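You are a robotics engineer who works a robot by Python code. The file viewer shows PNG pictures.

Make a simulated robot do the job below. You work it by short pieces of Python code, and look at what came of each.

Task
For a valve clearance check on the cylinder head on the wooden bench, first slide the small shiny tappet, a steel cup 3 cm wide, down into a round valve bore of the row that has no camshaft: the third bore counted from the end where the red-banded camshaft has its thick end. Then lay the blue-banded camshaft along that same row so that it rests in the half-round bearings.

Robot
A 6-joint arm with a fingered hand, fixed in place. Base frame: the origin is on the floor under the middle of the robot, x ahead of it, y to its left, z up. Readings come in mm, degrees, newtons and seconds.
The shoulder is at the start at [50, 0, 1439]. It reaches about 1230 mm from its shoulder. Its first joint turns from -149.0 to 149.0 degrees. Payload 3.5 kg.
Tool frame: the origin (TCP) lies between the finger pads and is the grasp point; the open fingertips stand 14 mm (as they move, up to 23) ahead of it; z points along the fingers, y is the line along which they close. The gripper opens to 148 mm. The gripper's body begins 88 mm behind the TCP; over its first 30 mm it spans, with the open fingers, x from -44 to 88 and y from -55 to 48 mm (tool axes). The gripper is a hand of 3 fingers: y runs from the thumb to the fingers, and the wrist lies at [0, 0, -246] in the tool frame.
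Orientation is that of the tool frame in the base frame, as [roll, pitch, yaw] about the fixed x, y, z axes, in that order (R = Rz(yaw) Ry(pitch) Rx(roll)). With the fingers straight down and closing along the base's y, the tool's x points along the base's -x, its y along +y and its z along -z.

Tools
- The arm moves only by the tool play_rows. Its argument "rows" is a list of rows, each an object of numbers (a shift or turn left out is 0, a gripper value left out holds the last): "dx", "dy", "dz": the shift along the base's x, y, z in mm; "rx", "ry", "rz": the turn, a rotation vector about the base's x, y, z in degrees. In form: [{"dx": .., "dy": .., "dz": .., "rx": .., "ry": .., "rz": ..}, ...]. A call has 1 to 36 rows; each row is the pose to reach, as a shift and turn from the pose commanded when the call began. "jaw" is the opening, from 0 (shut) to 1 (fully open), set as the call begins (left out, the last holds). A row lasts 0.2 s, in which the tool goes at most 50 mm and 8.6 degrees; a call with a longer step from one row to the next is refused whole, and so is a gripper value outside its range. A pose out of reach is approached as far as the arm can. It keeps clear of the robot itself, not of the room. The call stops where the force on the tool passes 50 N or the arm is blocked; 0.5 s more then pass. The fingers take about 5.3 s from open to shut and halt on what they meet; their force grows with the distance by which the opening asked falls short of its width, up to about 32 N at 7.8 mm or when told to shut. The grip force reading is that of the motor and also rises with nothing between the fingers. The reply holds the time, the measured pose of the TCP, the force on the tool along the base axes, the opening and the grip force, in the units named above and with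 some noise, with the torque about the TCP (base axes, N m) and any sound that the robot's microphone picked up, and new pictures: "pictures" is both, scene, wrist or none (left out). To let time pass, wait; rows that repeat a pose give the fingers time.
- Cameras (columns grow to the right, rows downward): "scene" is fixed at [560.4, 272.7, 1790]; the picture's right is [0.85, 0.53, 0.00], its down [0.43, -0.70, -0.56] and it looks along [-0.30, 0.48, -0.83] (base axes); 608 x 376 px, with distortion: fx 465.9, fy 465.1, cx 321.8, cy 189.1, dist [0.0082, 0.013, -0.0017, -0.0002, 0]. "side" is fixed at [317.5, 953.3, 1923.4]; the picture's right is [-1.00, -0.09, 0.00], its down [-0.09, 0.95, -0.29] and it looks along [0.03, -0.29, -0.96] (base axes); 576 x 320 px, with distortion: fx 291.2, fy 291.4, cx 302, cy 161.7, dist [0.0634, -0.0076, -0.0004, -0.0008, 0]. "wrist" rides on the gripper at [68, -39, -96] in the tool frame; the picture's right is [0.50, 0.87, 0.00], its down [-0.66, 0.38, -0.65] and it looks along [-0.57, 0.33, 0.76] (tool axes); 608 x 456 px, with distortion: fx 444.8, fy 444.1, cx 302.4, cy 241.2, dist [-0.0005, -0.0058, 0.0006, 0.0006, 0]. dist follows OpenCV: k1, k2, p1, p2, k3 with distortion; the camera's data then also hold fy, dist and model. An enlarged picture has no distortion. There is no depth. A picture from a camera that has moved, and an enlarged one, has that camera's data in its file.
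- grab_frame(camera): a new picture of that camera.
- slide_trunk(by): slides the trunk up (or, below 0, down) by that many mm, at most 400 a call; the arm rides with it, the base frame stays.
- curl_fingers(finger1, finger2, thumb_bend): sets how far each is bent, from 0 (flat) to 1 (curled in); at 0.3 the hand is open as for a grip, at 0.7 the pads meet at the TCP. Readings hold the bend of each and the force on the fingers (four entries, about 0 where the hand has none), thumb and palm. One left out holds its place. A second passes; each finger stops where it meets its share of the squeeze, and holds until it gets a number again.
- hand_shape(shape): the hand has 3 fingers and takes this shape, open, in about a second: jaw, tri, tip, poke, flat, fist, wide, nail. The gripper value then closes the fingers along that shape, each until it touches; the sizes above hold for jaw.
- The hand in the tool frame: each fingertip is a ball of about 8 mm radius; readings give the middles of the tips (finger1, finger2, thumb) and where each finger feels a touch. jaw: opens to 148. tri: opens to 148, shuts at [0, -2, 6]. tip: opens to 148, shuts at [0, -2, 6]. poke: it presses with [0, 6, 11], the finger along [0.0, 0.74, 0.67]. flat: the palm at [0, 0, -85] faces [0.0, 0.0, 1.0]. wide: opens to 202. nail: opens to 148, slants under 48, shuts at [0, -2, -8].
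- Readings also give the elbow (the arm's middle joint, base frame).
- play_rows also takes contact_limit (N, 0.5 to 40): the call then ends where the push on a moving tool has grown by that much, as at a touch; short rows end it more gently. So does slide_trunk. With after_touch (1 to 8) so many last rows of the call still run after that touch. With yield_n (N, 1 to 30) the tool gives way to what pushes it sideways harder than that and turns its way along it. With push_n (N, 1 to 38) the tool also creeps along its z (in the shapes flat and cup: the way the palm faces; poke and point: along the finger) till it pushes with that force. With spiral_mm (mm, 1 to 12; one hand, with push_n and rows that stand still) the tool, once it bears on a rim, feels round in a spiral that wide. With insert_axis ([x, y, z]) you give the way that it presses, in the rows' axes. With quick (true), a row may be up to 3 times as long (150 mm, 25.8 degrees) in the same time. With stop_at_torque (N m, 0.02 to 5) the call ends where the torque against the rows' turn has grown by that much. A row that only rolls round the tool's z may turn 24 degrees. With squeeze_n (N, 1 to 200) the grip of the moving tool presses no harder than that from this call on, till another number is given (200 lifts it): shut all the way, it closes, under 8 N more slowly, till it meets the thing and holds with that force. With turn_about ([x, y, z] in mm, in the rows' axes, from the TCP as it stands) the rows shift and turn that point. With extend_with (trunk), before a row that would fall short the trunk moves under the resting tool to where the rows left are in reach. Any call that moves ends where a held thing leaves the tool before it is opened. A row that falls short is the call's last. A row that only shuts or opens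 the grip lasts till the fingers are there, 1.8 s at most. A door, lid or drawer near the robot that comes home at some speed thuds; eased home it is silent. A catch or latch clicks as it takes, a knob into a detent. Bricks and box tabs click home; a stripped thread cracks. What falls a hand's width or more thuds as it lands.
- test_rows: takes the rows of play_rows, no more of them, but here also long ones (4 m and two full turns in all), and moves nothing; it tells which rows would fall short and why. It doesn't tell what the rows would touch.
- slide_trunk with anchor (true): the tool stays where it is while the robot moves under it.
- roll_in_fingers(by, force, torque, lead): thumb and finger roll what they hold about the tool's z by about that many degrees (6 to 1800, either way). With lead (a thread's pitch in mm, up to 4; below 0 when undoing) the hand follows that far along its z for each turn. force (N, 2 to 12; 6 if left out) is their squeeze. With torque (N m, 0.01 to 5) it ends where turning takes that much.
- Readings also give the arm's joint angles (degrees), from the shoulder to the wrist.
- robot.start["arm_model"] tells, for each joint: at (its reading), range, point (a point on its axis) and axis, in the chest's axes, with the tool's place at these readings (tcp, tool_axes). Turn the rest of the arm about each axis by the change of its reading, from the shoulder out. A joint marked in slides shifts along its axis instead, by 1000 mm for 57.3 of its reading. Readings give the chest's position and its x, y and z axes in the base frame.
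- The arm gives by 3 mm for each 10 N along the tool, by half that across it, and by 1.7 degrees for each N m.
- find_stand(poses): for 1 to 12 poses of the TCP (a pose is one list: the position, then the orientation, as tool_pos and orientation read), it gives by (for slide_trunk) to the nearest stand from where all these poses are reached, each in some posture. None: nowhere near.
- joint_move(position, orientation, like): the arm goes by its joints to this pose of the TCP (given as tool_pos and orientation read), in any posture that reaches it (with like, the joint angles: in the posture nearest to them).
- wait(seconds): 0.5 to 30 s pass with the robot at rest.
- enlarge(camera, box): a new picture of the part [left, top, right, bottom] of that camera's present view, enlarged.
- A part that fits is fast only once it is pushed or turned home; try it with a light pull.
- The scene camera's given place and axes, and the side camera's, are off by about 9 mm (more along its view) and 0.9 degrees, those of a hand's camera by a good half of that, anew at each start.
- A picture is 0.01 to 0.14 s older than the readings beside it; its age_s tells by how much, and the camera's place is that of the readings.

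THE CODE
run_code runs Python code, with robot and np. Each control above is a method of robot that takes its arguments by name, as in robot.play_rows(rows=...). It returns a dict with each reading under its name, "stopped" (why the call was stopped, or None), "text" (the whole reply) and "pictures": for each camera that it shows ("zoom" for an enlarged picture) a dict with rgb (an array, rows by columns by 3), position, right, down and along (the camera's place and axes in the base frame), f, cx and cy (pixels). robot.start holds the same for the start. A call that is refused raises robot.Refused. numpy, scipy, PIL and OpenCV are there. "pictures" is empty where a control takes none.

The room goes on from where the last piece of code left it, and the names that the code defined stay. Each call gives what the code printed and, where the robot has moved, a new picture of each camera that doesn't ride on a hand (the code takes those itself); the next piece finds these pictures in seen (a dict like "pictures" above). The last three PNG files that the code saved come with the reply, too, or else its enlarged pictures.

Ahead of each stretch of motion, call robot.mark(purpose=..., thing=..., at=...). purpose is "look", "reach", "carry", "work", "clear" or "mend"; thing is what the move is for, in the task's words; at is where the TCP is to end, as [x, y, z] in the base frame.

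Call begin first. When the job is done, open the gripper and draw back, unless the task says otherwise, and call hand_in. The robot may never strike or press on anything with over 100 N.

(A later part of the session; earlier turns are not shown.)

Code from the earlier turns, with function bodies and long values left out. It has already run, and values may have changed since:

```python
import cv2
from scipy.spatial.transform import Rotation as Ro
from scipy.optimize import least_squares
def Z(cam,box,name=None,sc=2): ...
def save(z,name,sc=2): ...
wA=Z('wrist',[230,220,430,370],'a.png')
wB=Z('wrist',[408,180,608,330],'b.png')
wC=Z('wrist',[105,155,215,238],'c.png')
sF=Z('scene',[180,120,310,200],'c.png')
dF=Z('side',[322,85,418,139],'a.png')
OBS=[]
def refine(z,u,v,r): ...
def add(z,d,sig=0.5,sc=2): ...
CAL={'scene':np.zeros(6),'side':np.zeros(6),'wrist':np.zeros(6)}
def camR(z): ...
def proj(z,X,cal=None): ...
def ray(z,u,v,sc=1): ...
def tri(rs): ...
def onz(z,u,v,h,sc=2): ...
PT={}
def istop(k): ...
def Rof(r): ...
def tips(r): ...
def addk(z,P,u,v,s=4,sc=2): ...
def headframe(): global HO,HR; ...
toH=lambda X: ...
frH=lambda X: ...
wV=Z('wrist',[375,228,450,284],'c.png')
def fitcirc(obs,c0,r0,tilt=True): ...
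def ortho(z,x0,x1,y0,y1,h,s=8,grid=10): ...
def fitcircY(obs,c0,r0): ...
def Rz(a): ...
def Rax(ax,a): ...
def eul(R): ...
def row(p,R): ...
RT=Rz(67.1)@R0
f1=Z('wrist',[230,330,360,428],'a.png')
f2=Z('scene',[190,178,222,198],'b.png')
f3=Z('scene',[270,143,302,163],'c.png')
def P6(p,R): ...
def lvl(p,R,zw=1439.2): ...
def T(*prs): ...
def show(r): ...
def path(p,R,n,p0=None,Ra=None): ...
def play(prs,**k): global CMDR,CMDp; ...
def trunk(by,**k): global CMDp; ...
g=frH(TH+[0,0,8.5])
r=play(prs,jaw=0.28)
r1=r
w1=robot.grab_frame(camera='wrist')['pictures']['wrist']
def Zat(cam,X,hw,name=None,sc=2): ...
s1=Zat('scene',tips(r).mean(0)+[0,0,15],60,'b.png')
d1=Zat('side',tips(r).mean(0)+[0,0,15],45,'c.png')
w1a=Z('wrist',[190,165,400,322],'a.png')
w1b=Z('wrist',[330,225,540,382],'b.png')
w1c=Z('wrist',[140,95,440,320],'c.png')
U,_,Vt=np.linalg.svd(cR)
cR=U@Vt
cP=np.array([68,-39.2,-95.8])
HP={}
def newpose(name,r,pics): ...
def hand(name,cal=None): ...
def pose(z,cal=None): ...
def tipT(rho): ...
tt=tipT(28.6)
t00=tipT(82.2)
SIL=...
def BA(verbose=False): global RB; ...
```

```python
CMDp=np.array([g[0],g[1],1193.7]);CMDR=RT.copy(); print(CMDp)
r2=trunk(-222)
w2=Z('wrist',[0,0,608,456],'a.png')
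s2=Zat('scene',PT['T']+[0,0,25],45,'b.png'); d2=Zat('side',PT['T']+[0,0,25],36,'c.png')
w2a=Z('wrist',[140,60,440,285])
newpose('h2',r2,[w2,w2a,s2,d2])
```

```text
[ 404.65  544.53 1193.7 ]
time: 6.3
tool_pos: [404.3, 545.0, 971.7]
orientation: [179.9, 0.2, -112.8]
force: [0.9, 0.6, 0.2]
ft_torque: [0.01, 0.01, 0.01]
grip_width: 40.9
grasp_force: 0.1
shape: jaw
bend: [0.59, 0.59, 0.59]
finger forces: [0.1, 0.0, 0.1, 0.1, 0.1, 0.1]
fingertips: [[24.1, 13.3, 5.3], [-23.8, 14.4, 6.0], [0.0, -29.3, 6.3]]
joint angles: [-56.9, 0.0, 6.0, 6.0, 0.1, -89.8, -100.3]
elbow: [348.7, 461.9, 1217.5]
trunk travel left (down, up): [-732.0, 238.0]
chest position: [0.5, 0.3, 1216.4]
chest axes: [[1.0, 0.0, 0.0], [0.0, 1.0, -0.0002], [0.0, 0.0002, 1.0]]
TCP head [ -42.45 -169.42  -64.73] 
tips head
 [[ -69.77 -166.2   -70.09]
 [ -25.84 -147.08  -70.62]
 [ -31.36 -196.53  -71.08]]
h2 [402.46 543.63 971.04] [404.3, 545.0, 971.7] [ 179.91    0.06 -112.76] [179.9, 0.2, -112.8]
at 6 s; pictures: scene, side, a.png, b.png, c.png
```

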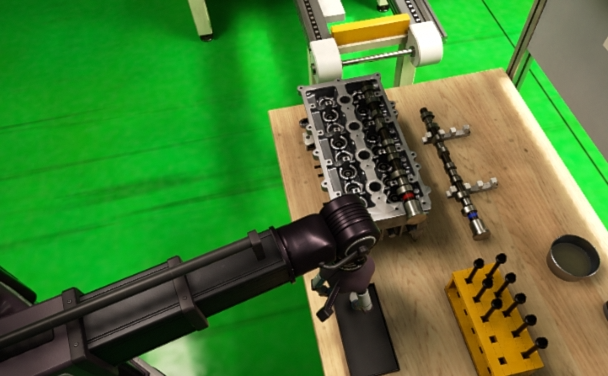

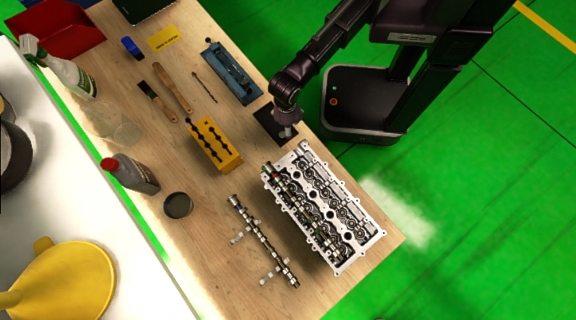

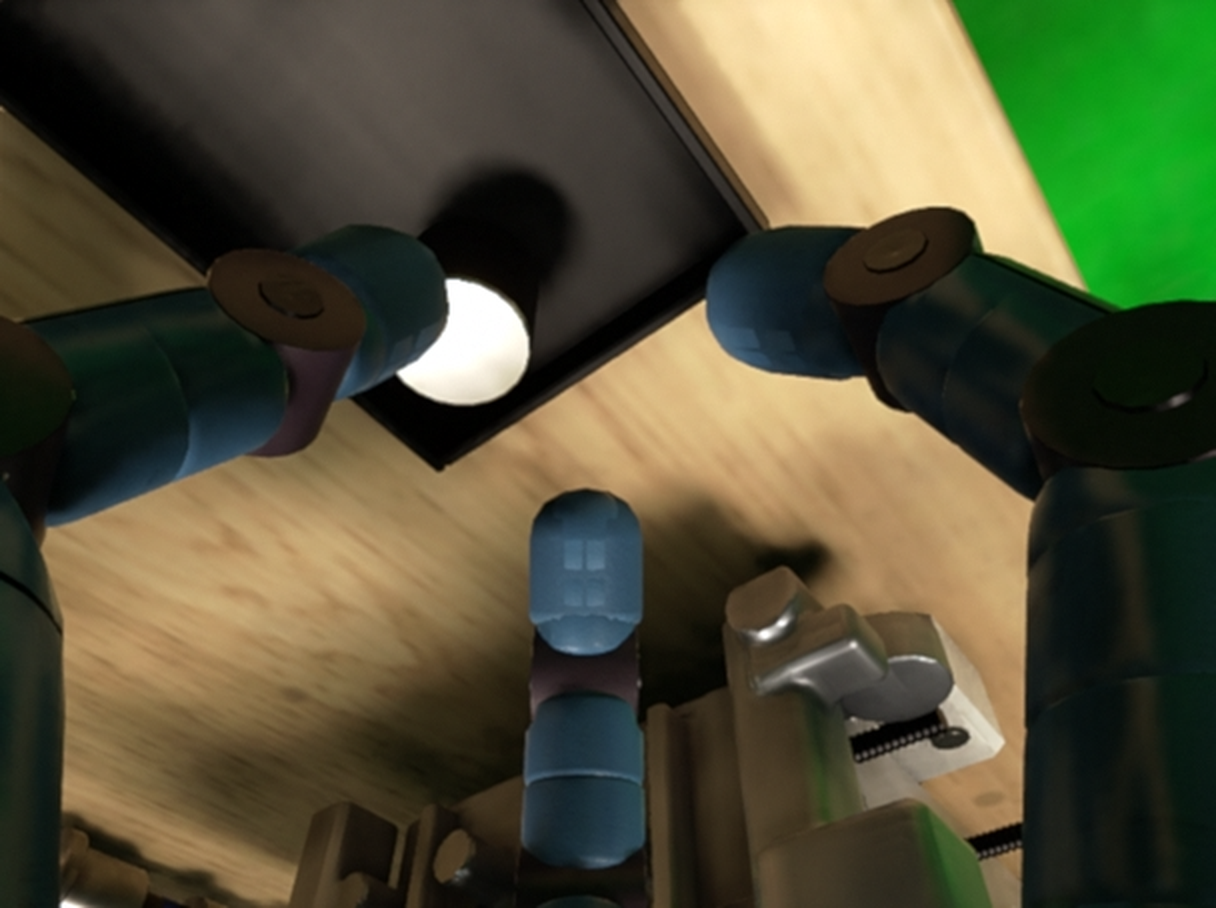

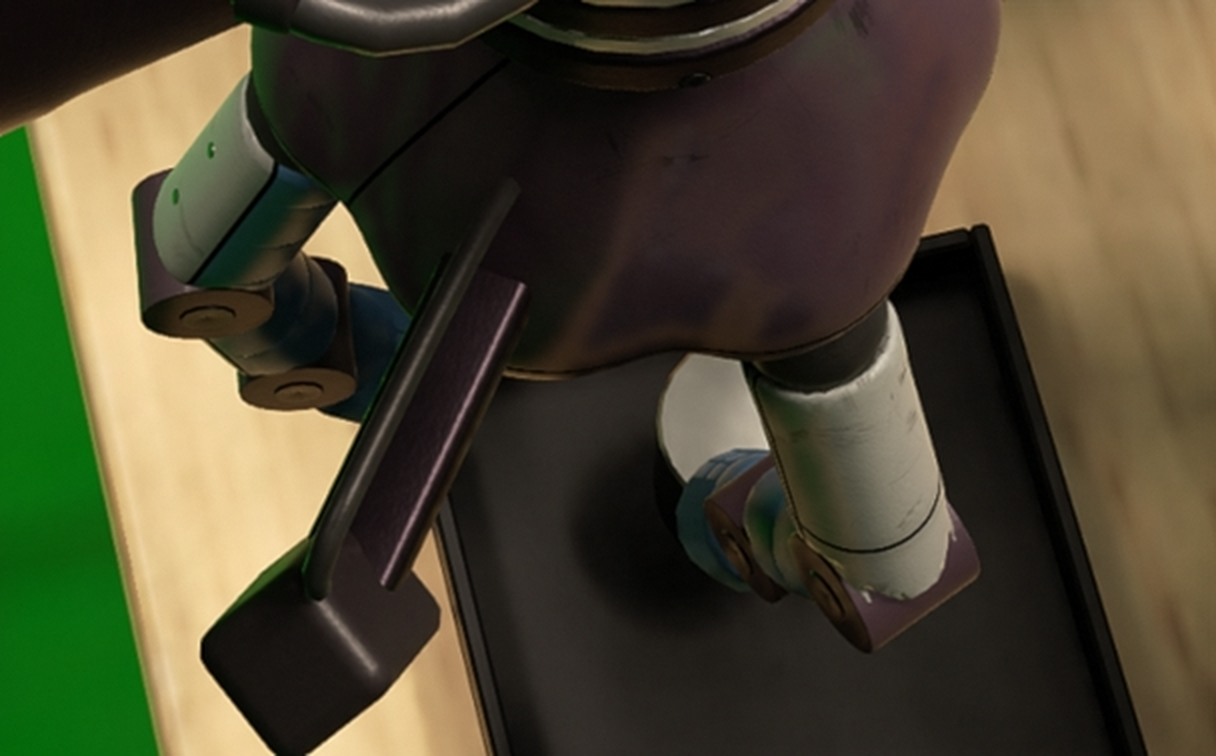

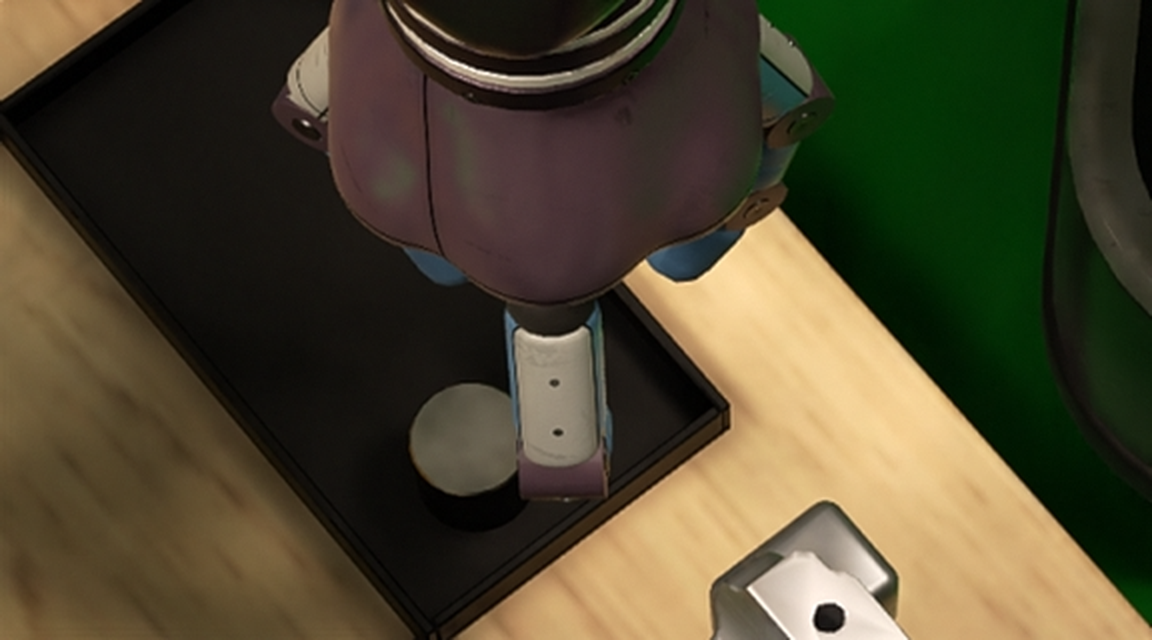

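```python
w2b=Z('wrist',[160,95,340,245],'a.png'); w2b['hp']='h2'
s2b=Z('scene',[305,272,410,337],'b.png'); d2b=Z('side',[230,95,326,149],'c.png')
s2b['hp']='h2';d2b['hp']='h2'
print(w2b['position'],w2['position'])
```

```text
[ 412.4  465.6 1066.7] [ 412.4  465.6 1066.7]
at 6 s; pictures: a.png, b.png, c.png
```

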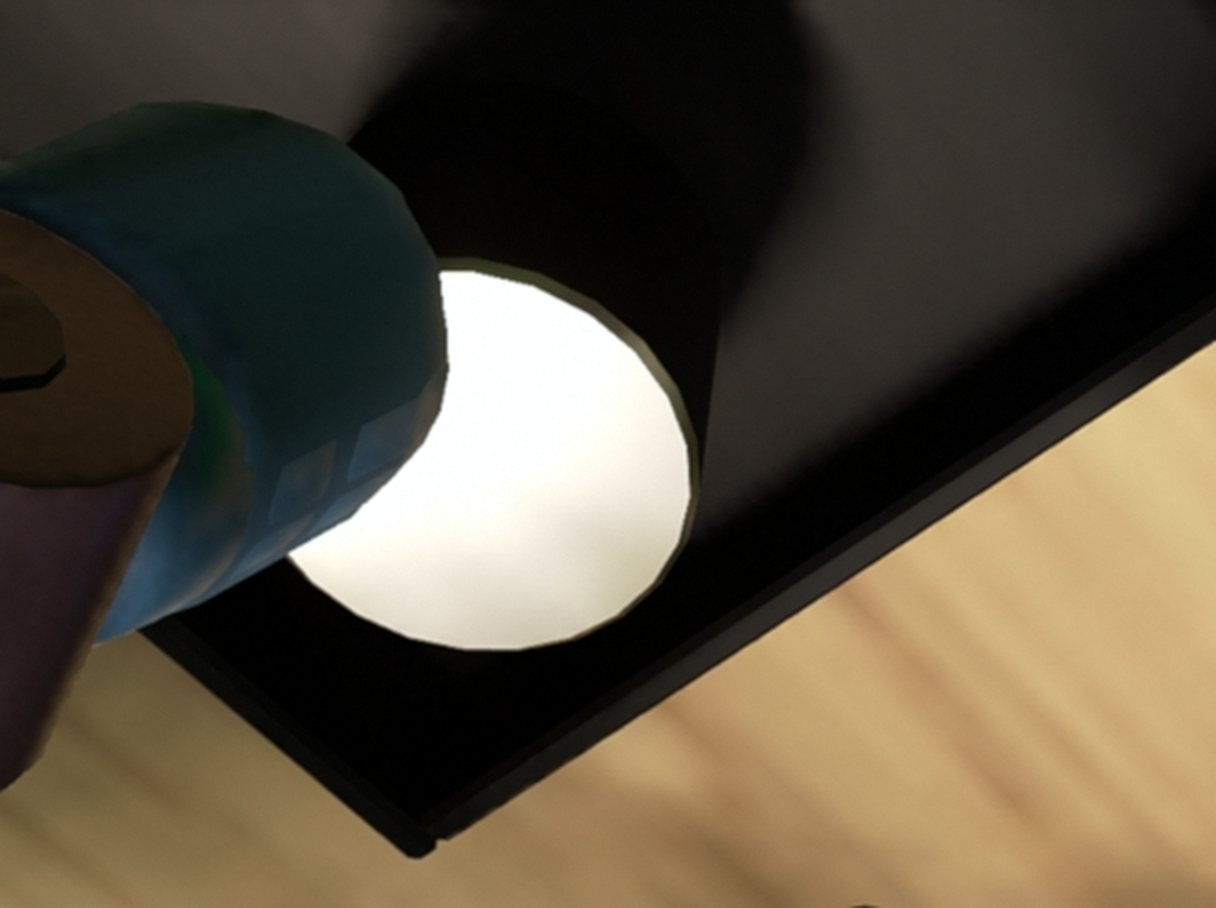

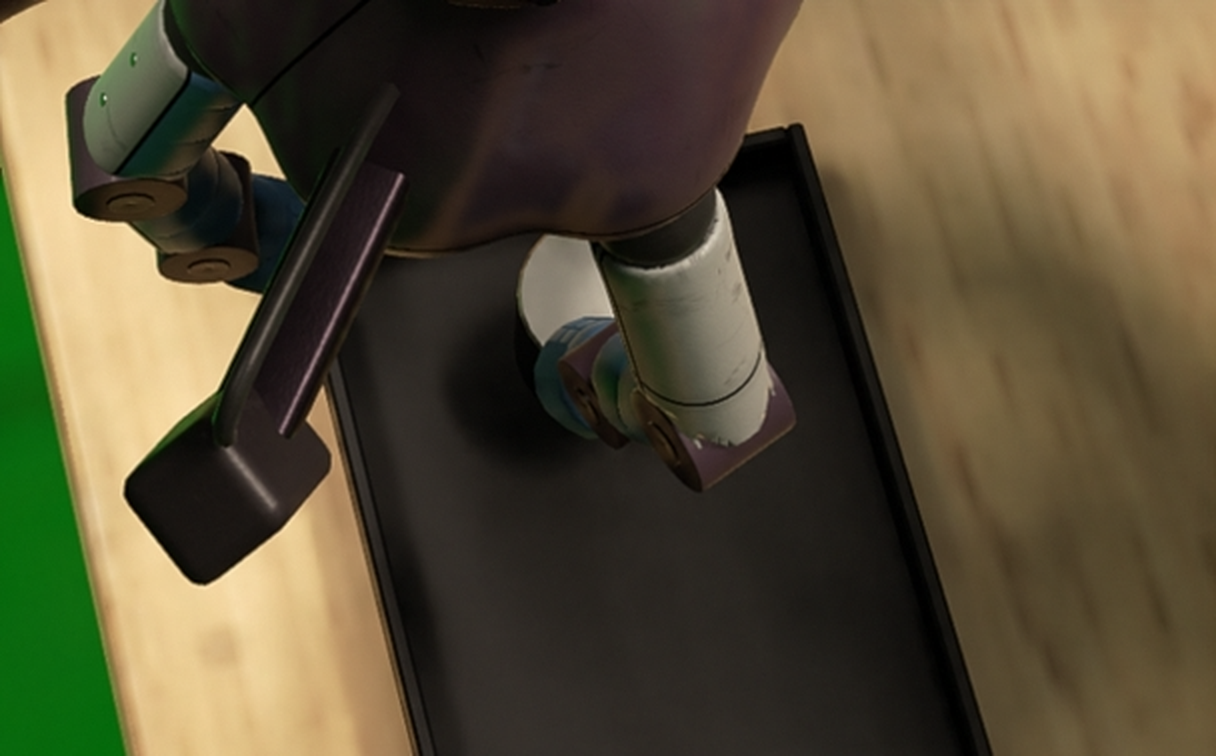

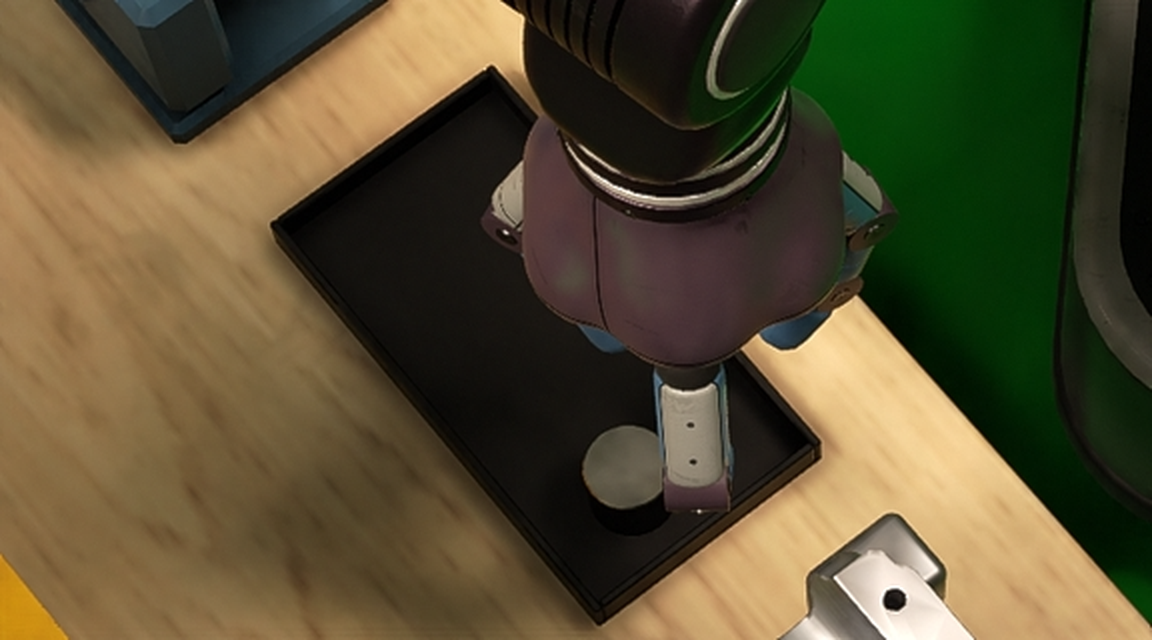

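```python
def circ_at(z,l,h,r=None):
    P=np.array([onz(z,u,v,h) for u,v in l])[:,:2]
    s=least_squares(lambda x:np.linalg.norm(P-x[:2],axis=1)-(r or x[2]),list(P.mean(0))+([] if r else [13.]))
    return toH([s.x[0],s.x[1],h]),s.x[2:],np.abs(s.fun).max()
h=PT['T'][2]
print('wrist',w2b['age_s'],circ_at(w2b,[(470,270),(580,310),(660,395),(691,495),(660,580),(580,636),(490,650),(400,635),(295,560)],h))
print('side',d2['age_s'],circ_at(d2,[(409,440),(468,383),(468,496),(426,400),(426,480),(510,398)],h))
print('scene',s2['age_s'],circ_at(s2,[(656,425),(666,380),(688,354),(665,465),(683,487)],h,13.6))
x=robot.grab_frame(camera='wrist');print(x['text'],x['pictures']['wrist']['age_s'])
```

```text
wrist 0.043 (array([ -15.35, -171.68, -107.13]), array([13.12]), np.float64(0.3393238242377734))
side 0.05 (array([ -13.49, -171.33, -107.13]), array([13.71]), np.float64(0.12736525841633117))
scene 0.095 (array([ -22.43, -170.82, -107.13]), array([], dtype=float64), np.float64(0.1430765318519036))
taken 0.043
at 6 s; pictures: none, as the robot has not moved
```

```python
r3=show(robot.wait(seconds=0.5))
w3=Z('wrist',[0,0,608,456]);w3b=Z('wrist',[150,95,390,275],'a.png');w3c=Z('wrist',[140,95,440,320])
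s3=Zat('scene',PT['T']+[0,0,25],45,'b.png'); d3=Zat('side',PT['T']+[0,0,25],36,'c.png')
newpose('h3',r3,[w3,w3b,w3c,s3,d3])
```

```text
time: 6.9
tool_pos: [404.2, 545.0, 972.2]
orientation: [179.9, 0.2, -112.8]
force: [0.7, 0.3, 0.6]
mean force: [0.09, 0.16, 0.1]
ft_torque: [-0.01, 0.0, 0.01]
grip_width: 40.9
grasp_force: 0.0
shape: jaw
bend: [0.59, 0.59, 0.59]
finger forces: [0.0, 0.1, 0.0, 0.0, 0.1, 0.0]
fingertips: [[24.1, 13.3, 5.3], [-23.8, 14.4, 6.0], [0.0, -29.3, 6.3]]
joint angles: [-57.0, 0.0, 6.0, 6.0, 0.1, -89.8, -100.3]
elbow: [348.7, 461.9, 1217.5]
trunk travel left (down, up): [-732.0, 238.0]
chest position: [0.4, 0.3, 1216.8]
chest axes: [[1.0, 0.0, 0.0001], [0.0, 1.0, -0.0001], [-0.0001, 0.0001, 1.0]]
TCP head [ -42.52 -169.35  -64.23] 
tips head
 [[ -69.84 -166.13  -69.59]
 [ -25.91 -147.01  -70.12]
 [ -31.43 -196.46  -70.58]]
h3 [402.36 543.53 971.54] [404.2, 545.0, 972.2] [ 179.91    0.06 -112.76] [179.9, 0.2, -112.8]
at 7 s; pictures: scene, side, a.png, b.png, c.png
```

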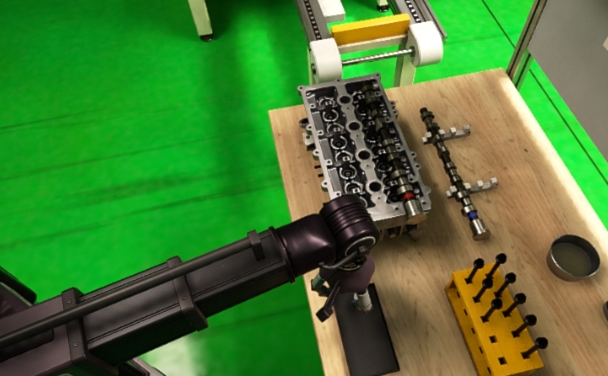

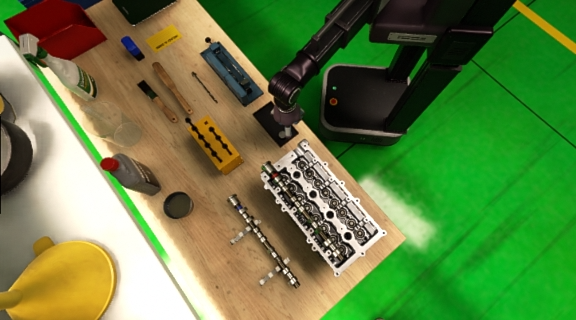

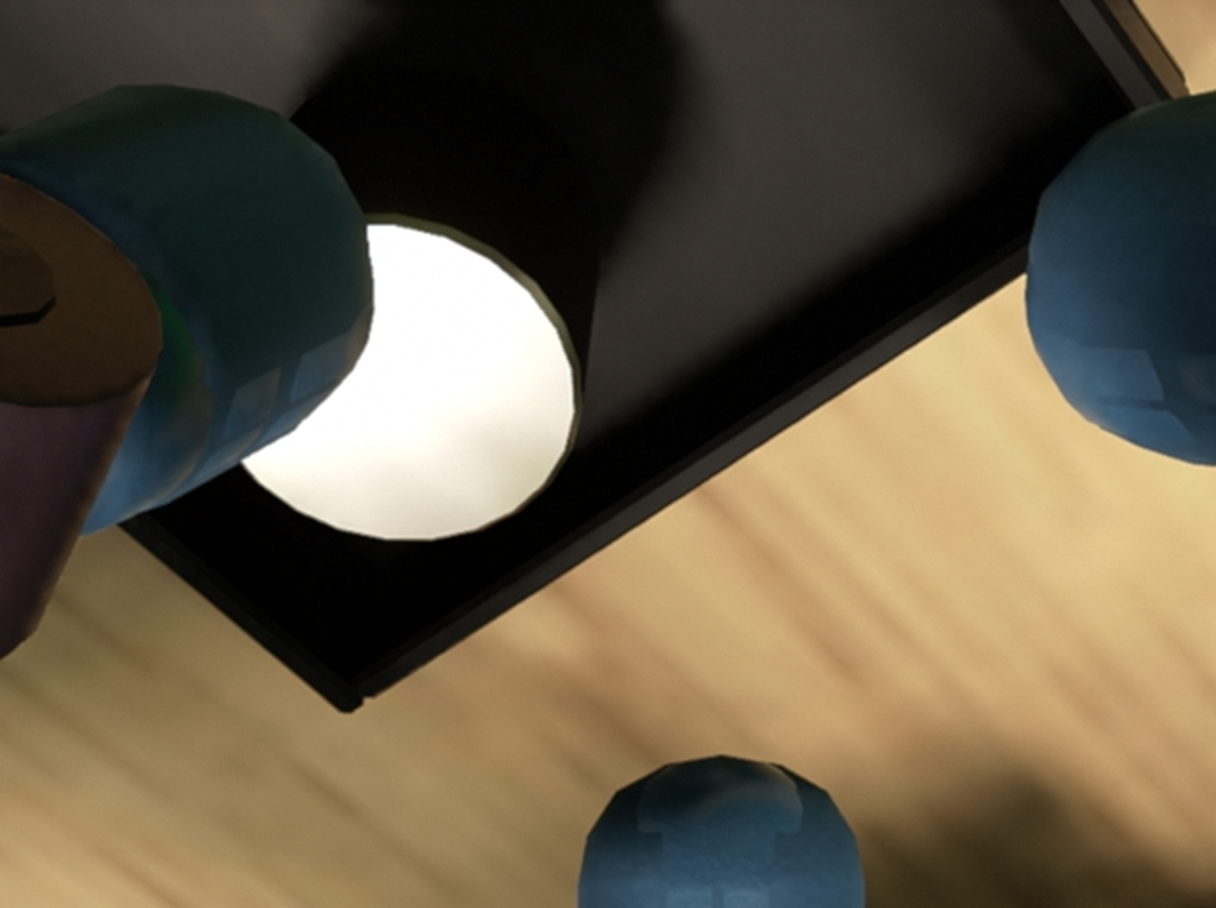

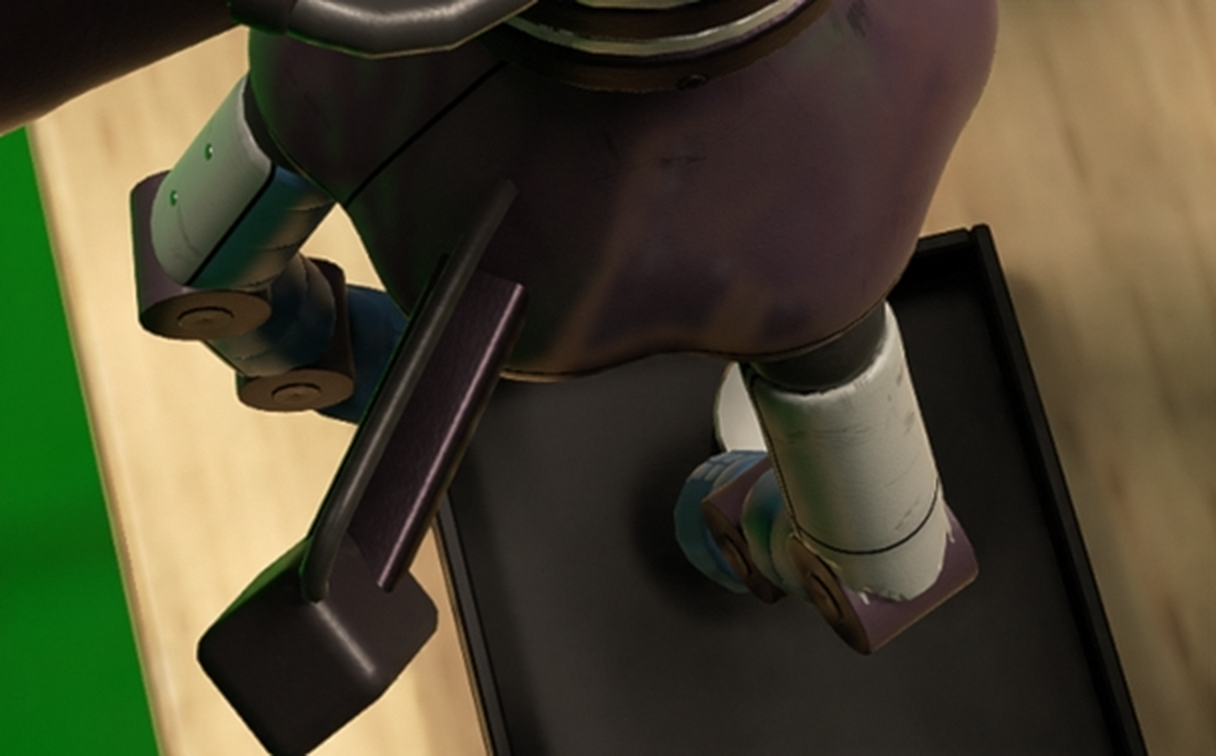

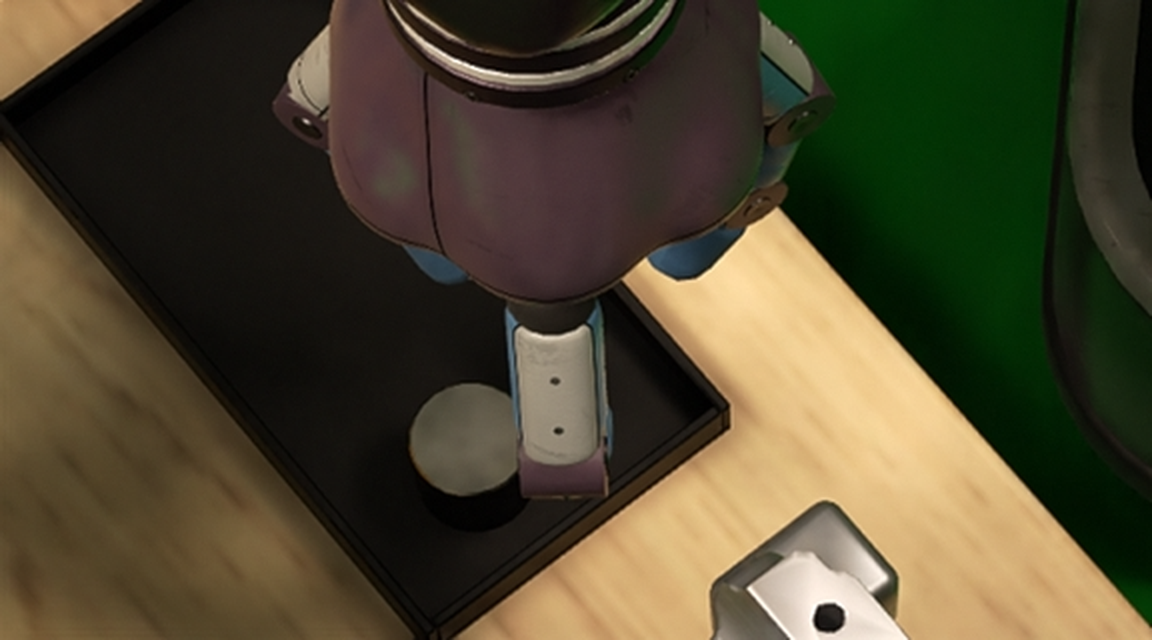

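```python
lw=[(392,225),(483,258),(550,329),(575,412),(550,483),(483,530),(410,541),(333,529),(247,467)]
cw=circ_at(w3b,lw,h);cd=circ_at(d3,[(409,440),(468,383),(468,496),(426,400),(426,480),(510,398)],h);cs=circ_at(s3,[(713,412),(718,385),(729,360),(720,449)],h,13.65)
print(cw,cd,cs)
OBS.append((w3b,'T2',*proj(w3b,frH(cw[0])),1.0));OBS.append((d3,'T2',*proj(d3,frH(cd[0])),.5));OBS.append((s3,'T2',*proj(s3,frH(cs[0])),1.5))
SIL+=[(w3b,tt[2],[(170,84),(275,110),(355,200),(370,310),(310,410)],.5),(w3b,tt[0],[(1190,95),(1100,130),(1032,230),(1032,325),(1100,425),(1190,462)],.5),(w3b,tt[1],[(580,895),(606,800),(720,755),(830,795),(864,895)],.5),
(s3,tt[2],[(673,520),(690,562),(735,592),(690,472)],.7),(d3,tt[0],[(650,264),(683,279),(712,266)],.7),(d3,tt[2],[(420,270),(447,283)],.7)]
del HP['h2']
for q in (w2,w2a,w2b,s2,d2,s2b,d2b): q['hp']='h3'
BA(True)
ph,Rh=hand('h3');print(HO,ph,PT['T2'],toH(PT['T2']),PT['T2']-ph,CMDp)
print(circ_at(w3b,lw,PT['T2'][2]))
```

```text
(array([ -15.17, -171.51, -107.13]), array([13.15]), np.float64(0.32576094660498)) (array([ -13.49, -171.33, -107.13]), array([13.71]), np.float64(0.12736525841633117)) (array([ -14.08, -171.33, -107.13]), array([], dtype=float64), np.float64(0.12935437013512363))
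h0 [ 0.51 -0.23 -0.   -0.01  0.01 -0.02]
h1 [-0.84  0.26 -0.22  0.01  0.02 -0.01]
h3 [ 0.28  0.04  0.25  0.01 -0.01  0.  ]
rms 0.48163682055072876 {'scene': array([-8.78, -0.04,  1.28, -1.05, -1.75,  0.28]), 'side': array([ 2.68, -2.73,  7.07, -0.72, -0.11, -0.43]), 'wrist': array([ 4.12,  4.67,  6.54, -0.19, -0.34,  0.04])} ball 8.858088515910879 sd wrist [0.27 0.27 0.41 0.09 0.1  0.1 ]
wrist h1 [9.24 8.87 8.32 8.14 8.46]
wrist h1 [9.01 8.66 8.5  8.68 8.81 9.11]
wrist h1 [8.9  8.73 8.14 8.8  9.25]
wrist h0 [9.06 9.03 8.74 9.   8.98]
side h1 [8.03 8.85 9.71 9.94]
side h1 [8.84 8.98 8.75 8.74]
scene h1 [8.47 8.78 9.34 8.46]
scene h0 [9.25 8.52 8.78 9.45 9.53]
scene h0 [9.08 9.14 8.92 9.33 8.76 9.35]
side h0 [ 9.44  9.41  8.96  8.89 10.42]
side h0 [9.63 8.91 9.05 9.35]
wrist h3 [9.46 8.98 8.35 8.09 8.1 ]
wrist h3 [8.79 8.71 8.54 8.45 8.67 9.2 ]
wrist h3 [8.69 8.88 8.2  9.01 9.12]
scene h3 [8.75 8.58 9.46 8.92]
side h3 [8.31 8.61 9.27]
side h3 [9.49 8.49]
T [402.6  544.65 929.15] [ -43.59 -168.64 -107.18] [0.45 0.42 0.73]
V3 [ 284.35  749.99 1010.67] [ 17.98  60.18 -25.66] [0.54 0.53 0.6 ]
L4o [ 133.71  850.08 1036.41] [-17.77 237.47   0.08] [0.78 0.74 0.58]
S1a [474.23 882.39 931.41] [ 245.87   19.55 -104.92] [0.81 0.84 0.88]
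[ 314.19  694.72 1036.33] [403.56 544.3  972.12] [425.48 563.85 928.21] [ -13.83 -171.24 -108.12] [ 21.92  19.55 -43.91] [404.65 544.53 971.7 ]
(array([ -13.87, -171.25, -108.12]), array([13.26]), np.float64(0.3283445517692911))
at 7 s; pictures: none, as the robot has not moved
```

```python
robot.mark(purpose='reach',thing='tappet',at=[425.5,563.9,931.5])
r4=play(path(CMDp+[21.7,19.5,0],RT,4))
w4=Z('wrist',[170,60,410,240],'a.png');d4=Zat('side',PT['T2']+[0,0,25],36,'c.png')
newpose('h4',r4,[w4,d4])
def bright_top(z,X,thr=None):
    g=cv2.cvtColor(z['rgb'],cv2.COLOR_RGB2GRAY); u,v=proj(z,X).astype(int)
    thr=thr or g[v,u]*0.55
    n,l=cv2.connectedComponents((g>thr).astype(np.uint8))
    c=cv2.findContours((l==l[v,u]).astype(np.uint8),cv2.RETR_EXTERNAL,cv2.CHAIN_APPROX_NONE)[0][0][:,0]
    return [(2*a+.5,2*b+.5) for a,b in c[::6]]
c=circ_at(w4,bright_top(w4,PT['T2']),hand('h4')[0][2]-43.9);print(c,frH(c[0])-hand('h4')[0])
```

```text
time: 8.1
tool_pos: [425.2, 565.1, 970.4]
orientation: [179.9, 0.1, -112.8]
force: [-0.4, 1.1, 0.1]
ft_torque: [-0.01, 0.01, -0.01]
grip_width: 40.9
grasp_force: 0.1
shape: jaw
bend: [0.59, 0.59, 0.59]
finger forces: [0.1, 0.1, 0.0, 0.0, 0.0, 0.1]
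fingertips: [[24.1, 13.3, 5.3], [-23.8, 14.4, 6.0], [0.0, -29.3, 6.3]]
joint angles: [-56.3, 0.0, 6.8, 6.8, 0.1, -89.9, -101.0]
elbow: [371.5, 479.5, 1217.9]
joints allow a turn about the tool's z of: [270.0, -70.0]
trunk travel left (down, up): [-732.0, 238.0]
chest position: [0.5, 0.3, 1216.8]
chest axes: [[1.0, 0.0, 0.0], [0.0, 1.0, -0.0002], [0.0, 0.0002, 1.0]]
TCP head [ -13.15 -170.15  -65.93] 
tips head
 [[ -40.48 -166.93  -71.25]
 [   3.45 -147.81  -71.86]
 [  -2.07 -197.27  -72.28]]
h4 [426.35 564.35 972.78] [425.2, 565.1, 970.4] [ 179.91    0.01 -112.78] [179.9, 0.1, -112.8]
(array([ -13.21, -171.69, -108.64]), array([12.75]), np.float64(2.589834012992732)) [  0.47  -0.76 -43.9 ]
at 8 s; pictures: scene, side, a.png, c.png
```

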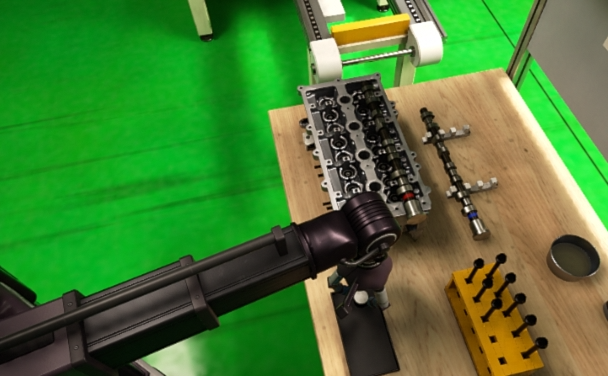

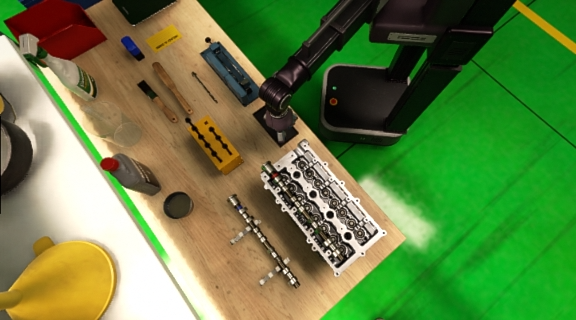

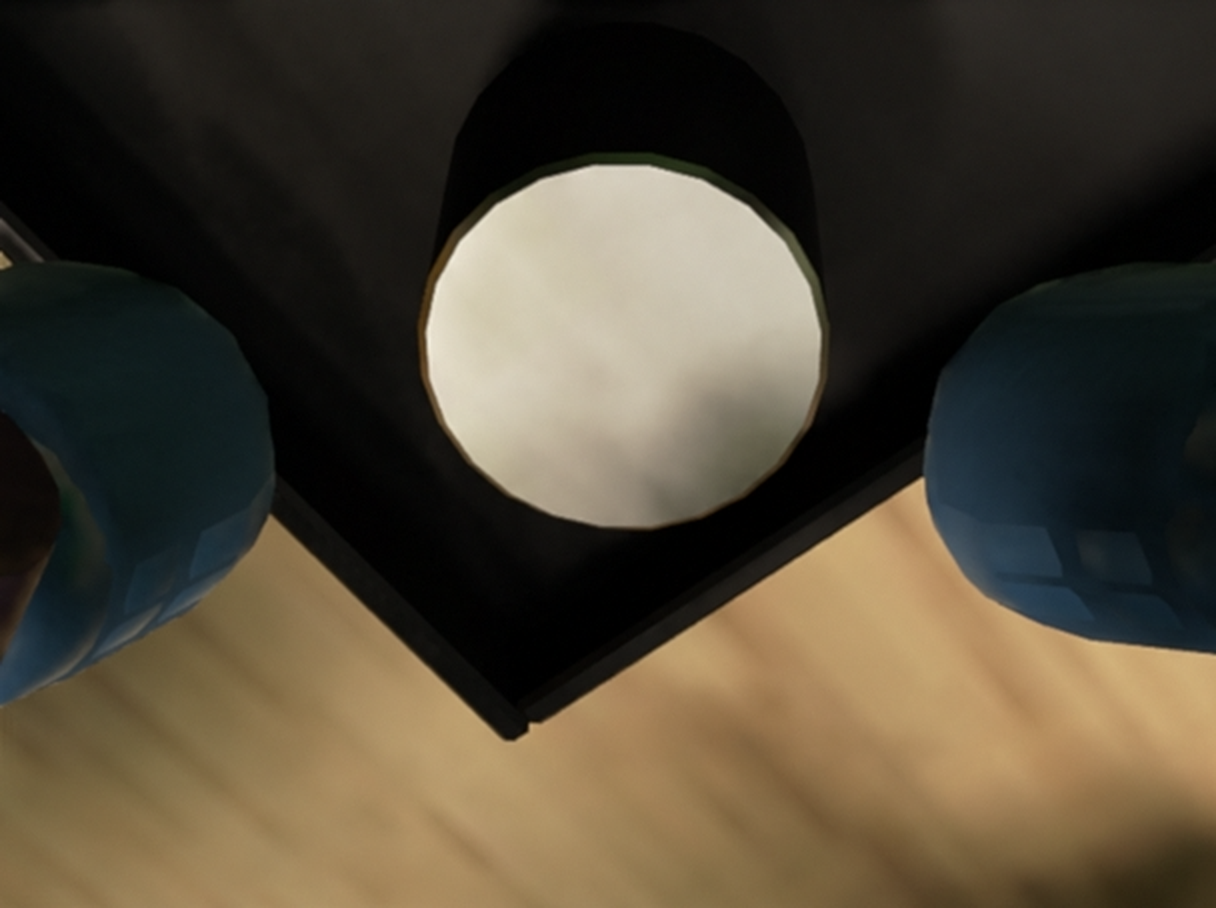

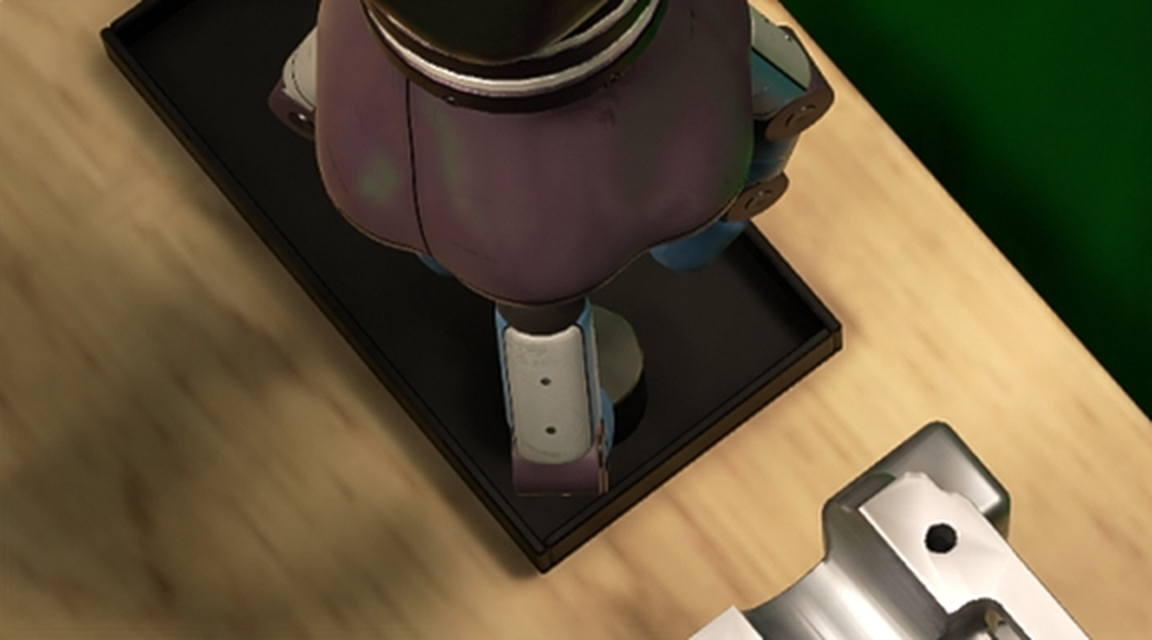

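```python
l4=[(425,340),(455,243),(540,180),(622,164),(705,180),(790,248),(821,340),(790,443),(700,514),(625,528),(545,513),(460,443)]
c=circ_at(w4,l4,hand('h4')[0][2]-43.9);print(c,frH(c[0])-hand('h4')[0])
r5=trunk(-40.4,contact_limit=4)
w5=Z('wrist',[150,90,440,308],'a.png');s5=Zat('scene',PT['T2']+[0,0,5],40,'b.png')
newpose('h5',r5,[w5,s5])
```

```text
(array([ -13.24, -170.9 , -108.64]), array([13.27]), np.float64(0.15062176250749637)) [ -0.11  -0.22 -43.9 ]
time: 11.0
tool_pos: [426.6, 564.1, 931.7]
orientation: [179.9, 0.2, -112.8]
force: [-0.5, 0.6, -0.1]
ft_torque: [0.03, -0.01, -0.02]
grip_width: 40.9
grasp_force: 0.0
shape: jaw
bend: [0.59, 0.59, 0.59]
finger forces: [0.0, 0.0, 0.0, 0.0, 0.0, 0.0]
fingertips: [[24.1, 13.3, 5.3], [-23.8, 14.4, 6.0], [0.0, -29.3, 6.3]]
joint angles: [-56.3, 0.0, 6.8, 6.8, 0.1, -89.8, -100.9]
elbow: [371.4, 479.3, 1178.6]
trunk travel left (down, up): [-692.0, 278.0]
chest position: [1.3, 0.5, 1177.2]
chest axes: [[1.0, 0.0, 0.0], [0.0, 1.0, -0.0002], [0.0, 0.0002, 1.0]]
TCP head [ -12.86 -171.85 -104.63] 
tips head
 [[ -40.19 -168.63 -109.99]
 [   3.74 -149.51 -110.52]
 [  -1.78 -198.96 -110.98]]
h5 [426.3  564.89 931.48] [426.6, 564.1, 931.7] [ 179.97    0.13 -112.76] [179.9, 0.2, -112.8]
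at 11 s; pictures: scene, side, a.png, b.png
```

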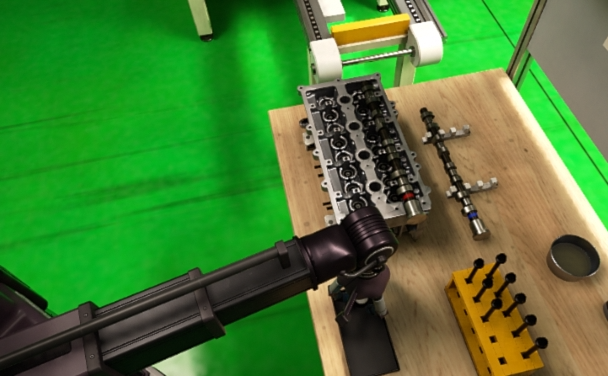

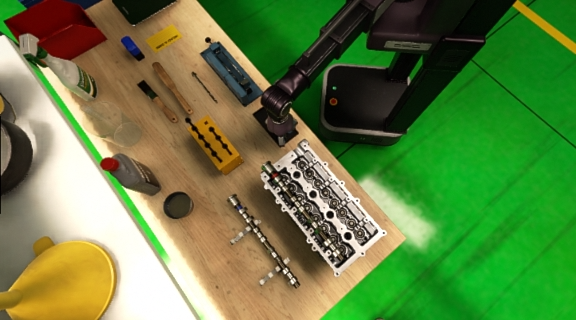

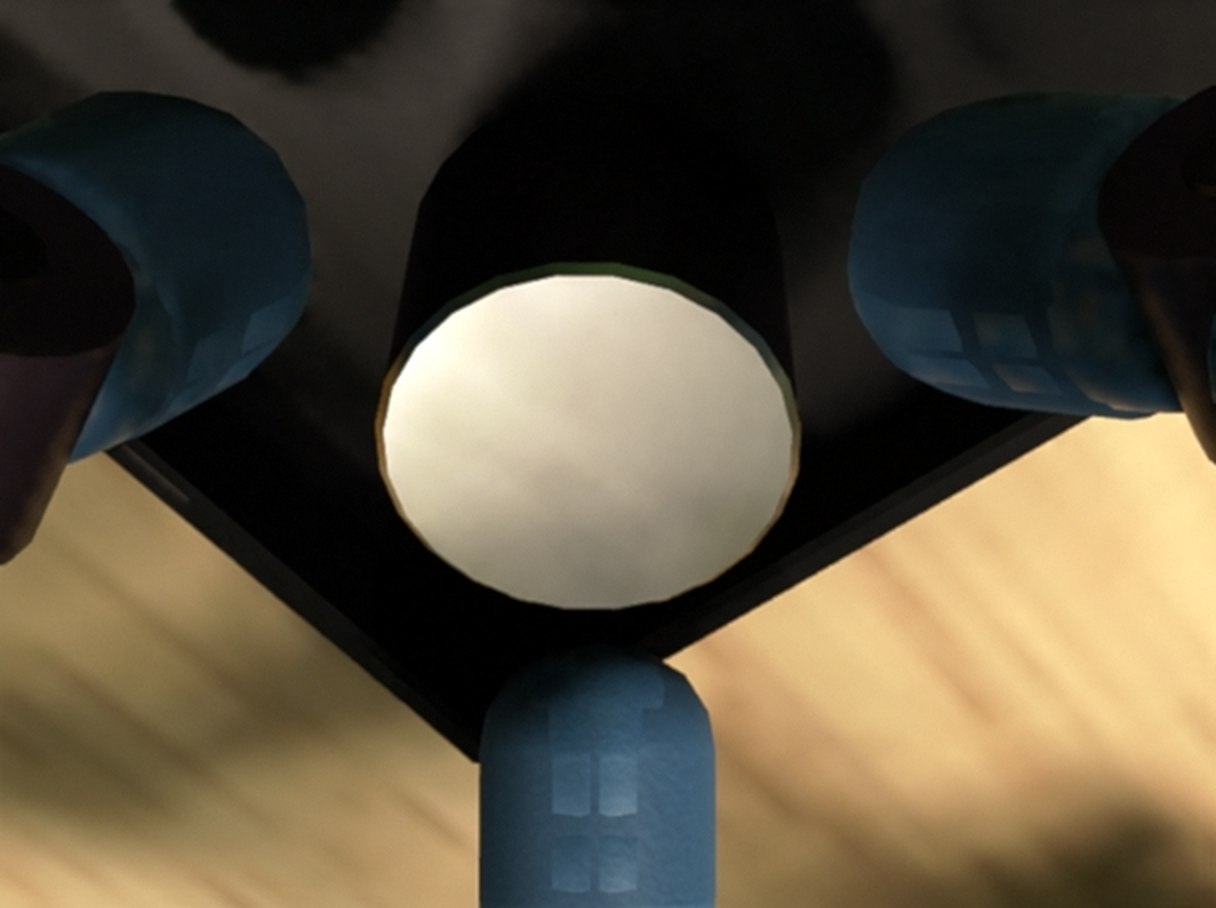

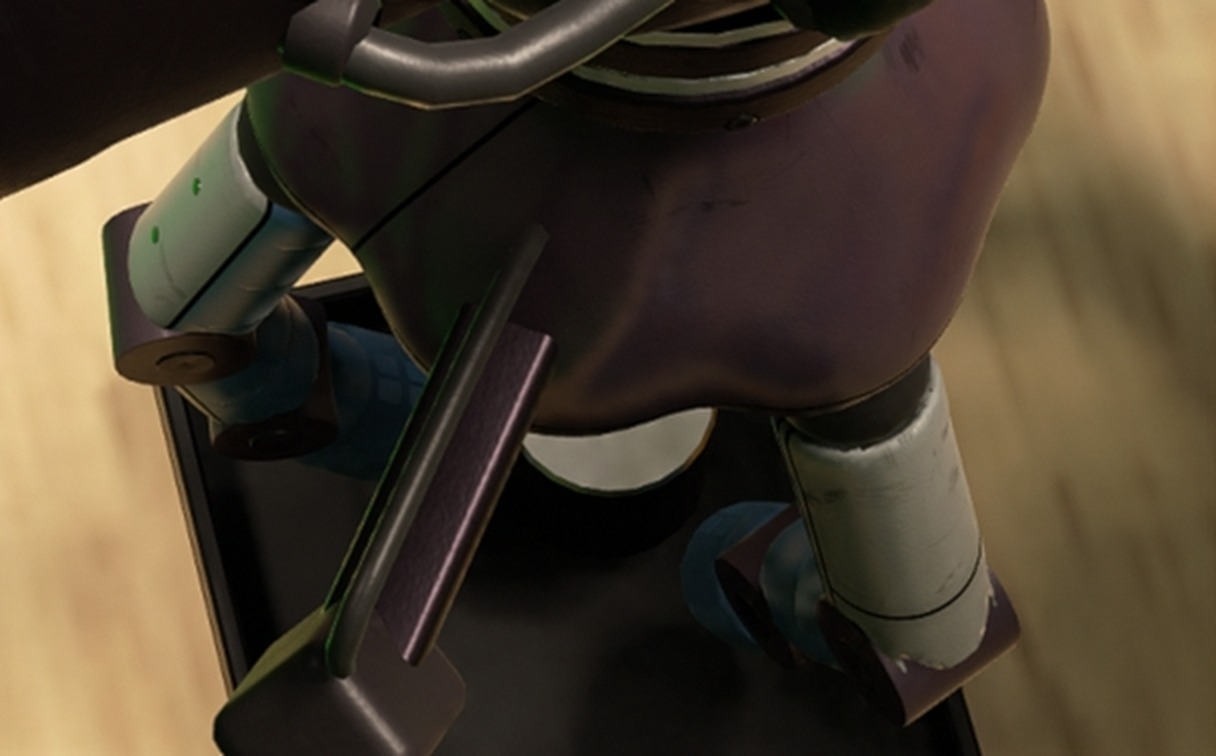

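```python
def toolcirc(z,l,r,tilt=False):
    ph,Rh=hand(z['hp']); rs=[ray(z,u,v,2) for u,v in l]; rs=[(Rh.T@(p-ph),Rh.T@d) for p,d in rs]
    def f(x):
        c=x[:3]; n=np.array([x[3],x[4],1.]) if tilt else np.array([0,0,1.])
        return [np.linalg.norm(p+d*((c-p)@n)/(d@n)-c)-r for p,d in rs]
    s=least_squares(f,[0,0,3]+([0,0] if tilt else [])); return s.x,np.abs(s.fun).max()
l5=[(385,435),(412,355),(495,292),(590,275),(690,296),(765,360),(791,440),(755,540),(680,591),(592,608),(500,590),(420,530)]
x,e=toolcirc(w5,l5,13.27);print(x,e,toolcirc(w4,l4,13.27))
if 1.0<x[2]<4.2 and np.hypot(*x[:2])<1.5:
    r6=play([(CMDp,CMDR)],jaw=0.0,squeeze_n=7)
    w6=Z('wrist',[150,90,440,308],'a.png');newpose('h6',r6,[w6])
```

```text
[0.1  0.13 4.83] 0.12288078485996934 (array([ 51.19, -26.3 , -93.92]), np.float64(3.552713678800501e-15))
at 11 s; pictures: none, as the robot has not moved
```

```python
r5=trunk(-1.8)
w5=Z('wrist',[150,90,440,308],'b.png');newpose('h5',r5,[w5])
def edgecirc(z,x0,r=13.27,n=48):
    # refine the bright top's edge along radial lines, tool frame
    ph,Rh=hand(z['hp']); g=z['rgb'].astype(np.float32).min(2); out=[]
    for a in np.linspace(0,2*np.pi,n,endpoint=False):
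        rr=np.linspace(r-3,r+3,121); P=ph+(x0[:3]+np.c_[rr*np.cos(a),rr*np.sin(a),0*rr])@Rh.T
        uv=proj(z,P).astype(np.float32); v=cv2.remap(g,uv[None,:,0],uv[None,:,1],cv2.INTER_LINEAR)[0]
        d=np.convolve(v,[1,1,1,0,-1,-1,-1],'same'); d[:4]=0;d[-4:]=0; i=np.argmin(d); out.append(tuple(uv[i]*2+.5))
    return out
x,e=toolcirc(w5,edgecirc(w5,np.array([0,0,3.])),13.27);print(x,e)
if 1.0<x[2]<4.0 and np.hypot(*x[:2])<1.5:
    r6=play([(CMDp,CMDR)],jaw=0.0,squeeze_n=7)
    w6=Z('wrist',[150,90,440,308],'a.png');newpose('h6',r6,[w6])
    l=edgecirc(w6,x);print(toolcirc(w6,l,13.27),toolcirc(w6,l,13.27,True))
```

```text
time: 11.7
tool_pos: [425.8, 564.5, 928.1]
orientation: [179.9, 0.2, -112.8]
force: [0.5, -0.1, -0.4]
ft_torque: [0.05, 0.0, -0.01]
grip_width: 40.9
grasp_force: 0.0
shape: jaw
bend: [0.59, 0.59, 0.59]
finger forces: [0.1, 0.1, 0.0, 0.0, 0.0, 0.0]
fingertips: [[24.1, 13.3, 5.3], [-23.8, 14.4, 6.0], [0.0, -29.3, 6.3]]
joint angles: [-56.3, 0.0, 6.8, 6.8, 0.1, -89.8, -100.9]
elbow: [371.8, 479.7, 1173.5]
trunk travel left (down, up): [-690.0, 280.0]
chest position: [0.4, -0.6, 1174.1]
chest axes: [[1.0, 0.0, 0.0], [0.0, 1.0, -0.0002], [0.0, 0.0002, 1.0]]
TCP head [ -13.15 -171.   -108.23] 
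tips head
 [[ -40.47 -167.78 -113.59]
 [   3.46 -148.66 -114.12]
 [  -2.06 -198.11 -114.58]]
h5 [425.48 564.72 929.38] [425.8, 564.5, 928.1] [-179.97    0.17 -112.81] [179.9, 0.2, -112.8]
[ 0.54 -0.18  1.97] 0.4132699276290399
time: 13.3
tool_pos: [425.8, 564.5, 928.2]
orientation: [179.9, 0.2, -112.8]
force: [0.7, -0.1, -0.1]
mean force: [0.23, -0.05, -0.11]
ft_torque: [-0.03, 0.0, -0.03]
grip_width: 24.5
grasp_force: 7.4
shape: jaw
bend: [0.64, 0.64, 0.64]
finger forces: [5.5, 5.1, 0.0, 0.1, 5.7, 0.1]
fingertips: [[16.7, 10.2, 4.7], [-17.0, 10.4, 5.3], [-0.4, -18.9, 4.9]]
touch: [[12.7, 7.1, 4.8], [-12.3, 7.4, 5.1], [-1.5, -11.6, 4.9]]
joint angles: [-56.3, 0.0, 6.8, 6.8, 0.1, -89.8, -100.9]
elbow: [371.5, 479.2, 1177.7]
joints allow a turn about the tool's z of: [270.0, -70.0]
trunk travel left (down, up): [-690.0, 280.0]
chest position: [0.4, -0.6, 1174.2]
chest axes: [[1.0, 0.0, 0.0], [0.0, 1.0, -0.0002], [0.0, 0.0002, 1.0]]
TCP head [ -13.15 -171.   -108.13] 
tips head
 [[ -32.45 -167.85 -112.87]
 [  -1.32 -154.93 -113.35]
 [  -5.62 -188.33 -113.06]]
h6 [425.48 564.71 929.47] [425.8, 564.5, 928.2] [-179.96    0.17 -112.8 ] [179.9, 0.2, -112.8]
(array([-0.1 ,  1.52,  1.64]), np.float64(0.7499012056363998)) (array([ 0.13,  1.4 ,  1.26,  0.01, -0.01]), np.float64(0.7004660023836831))
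at 13 s; pictures: scene, side, b.png, a.png
```

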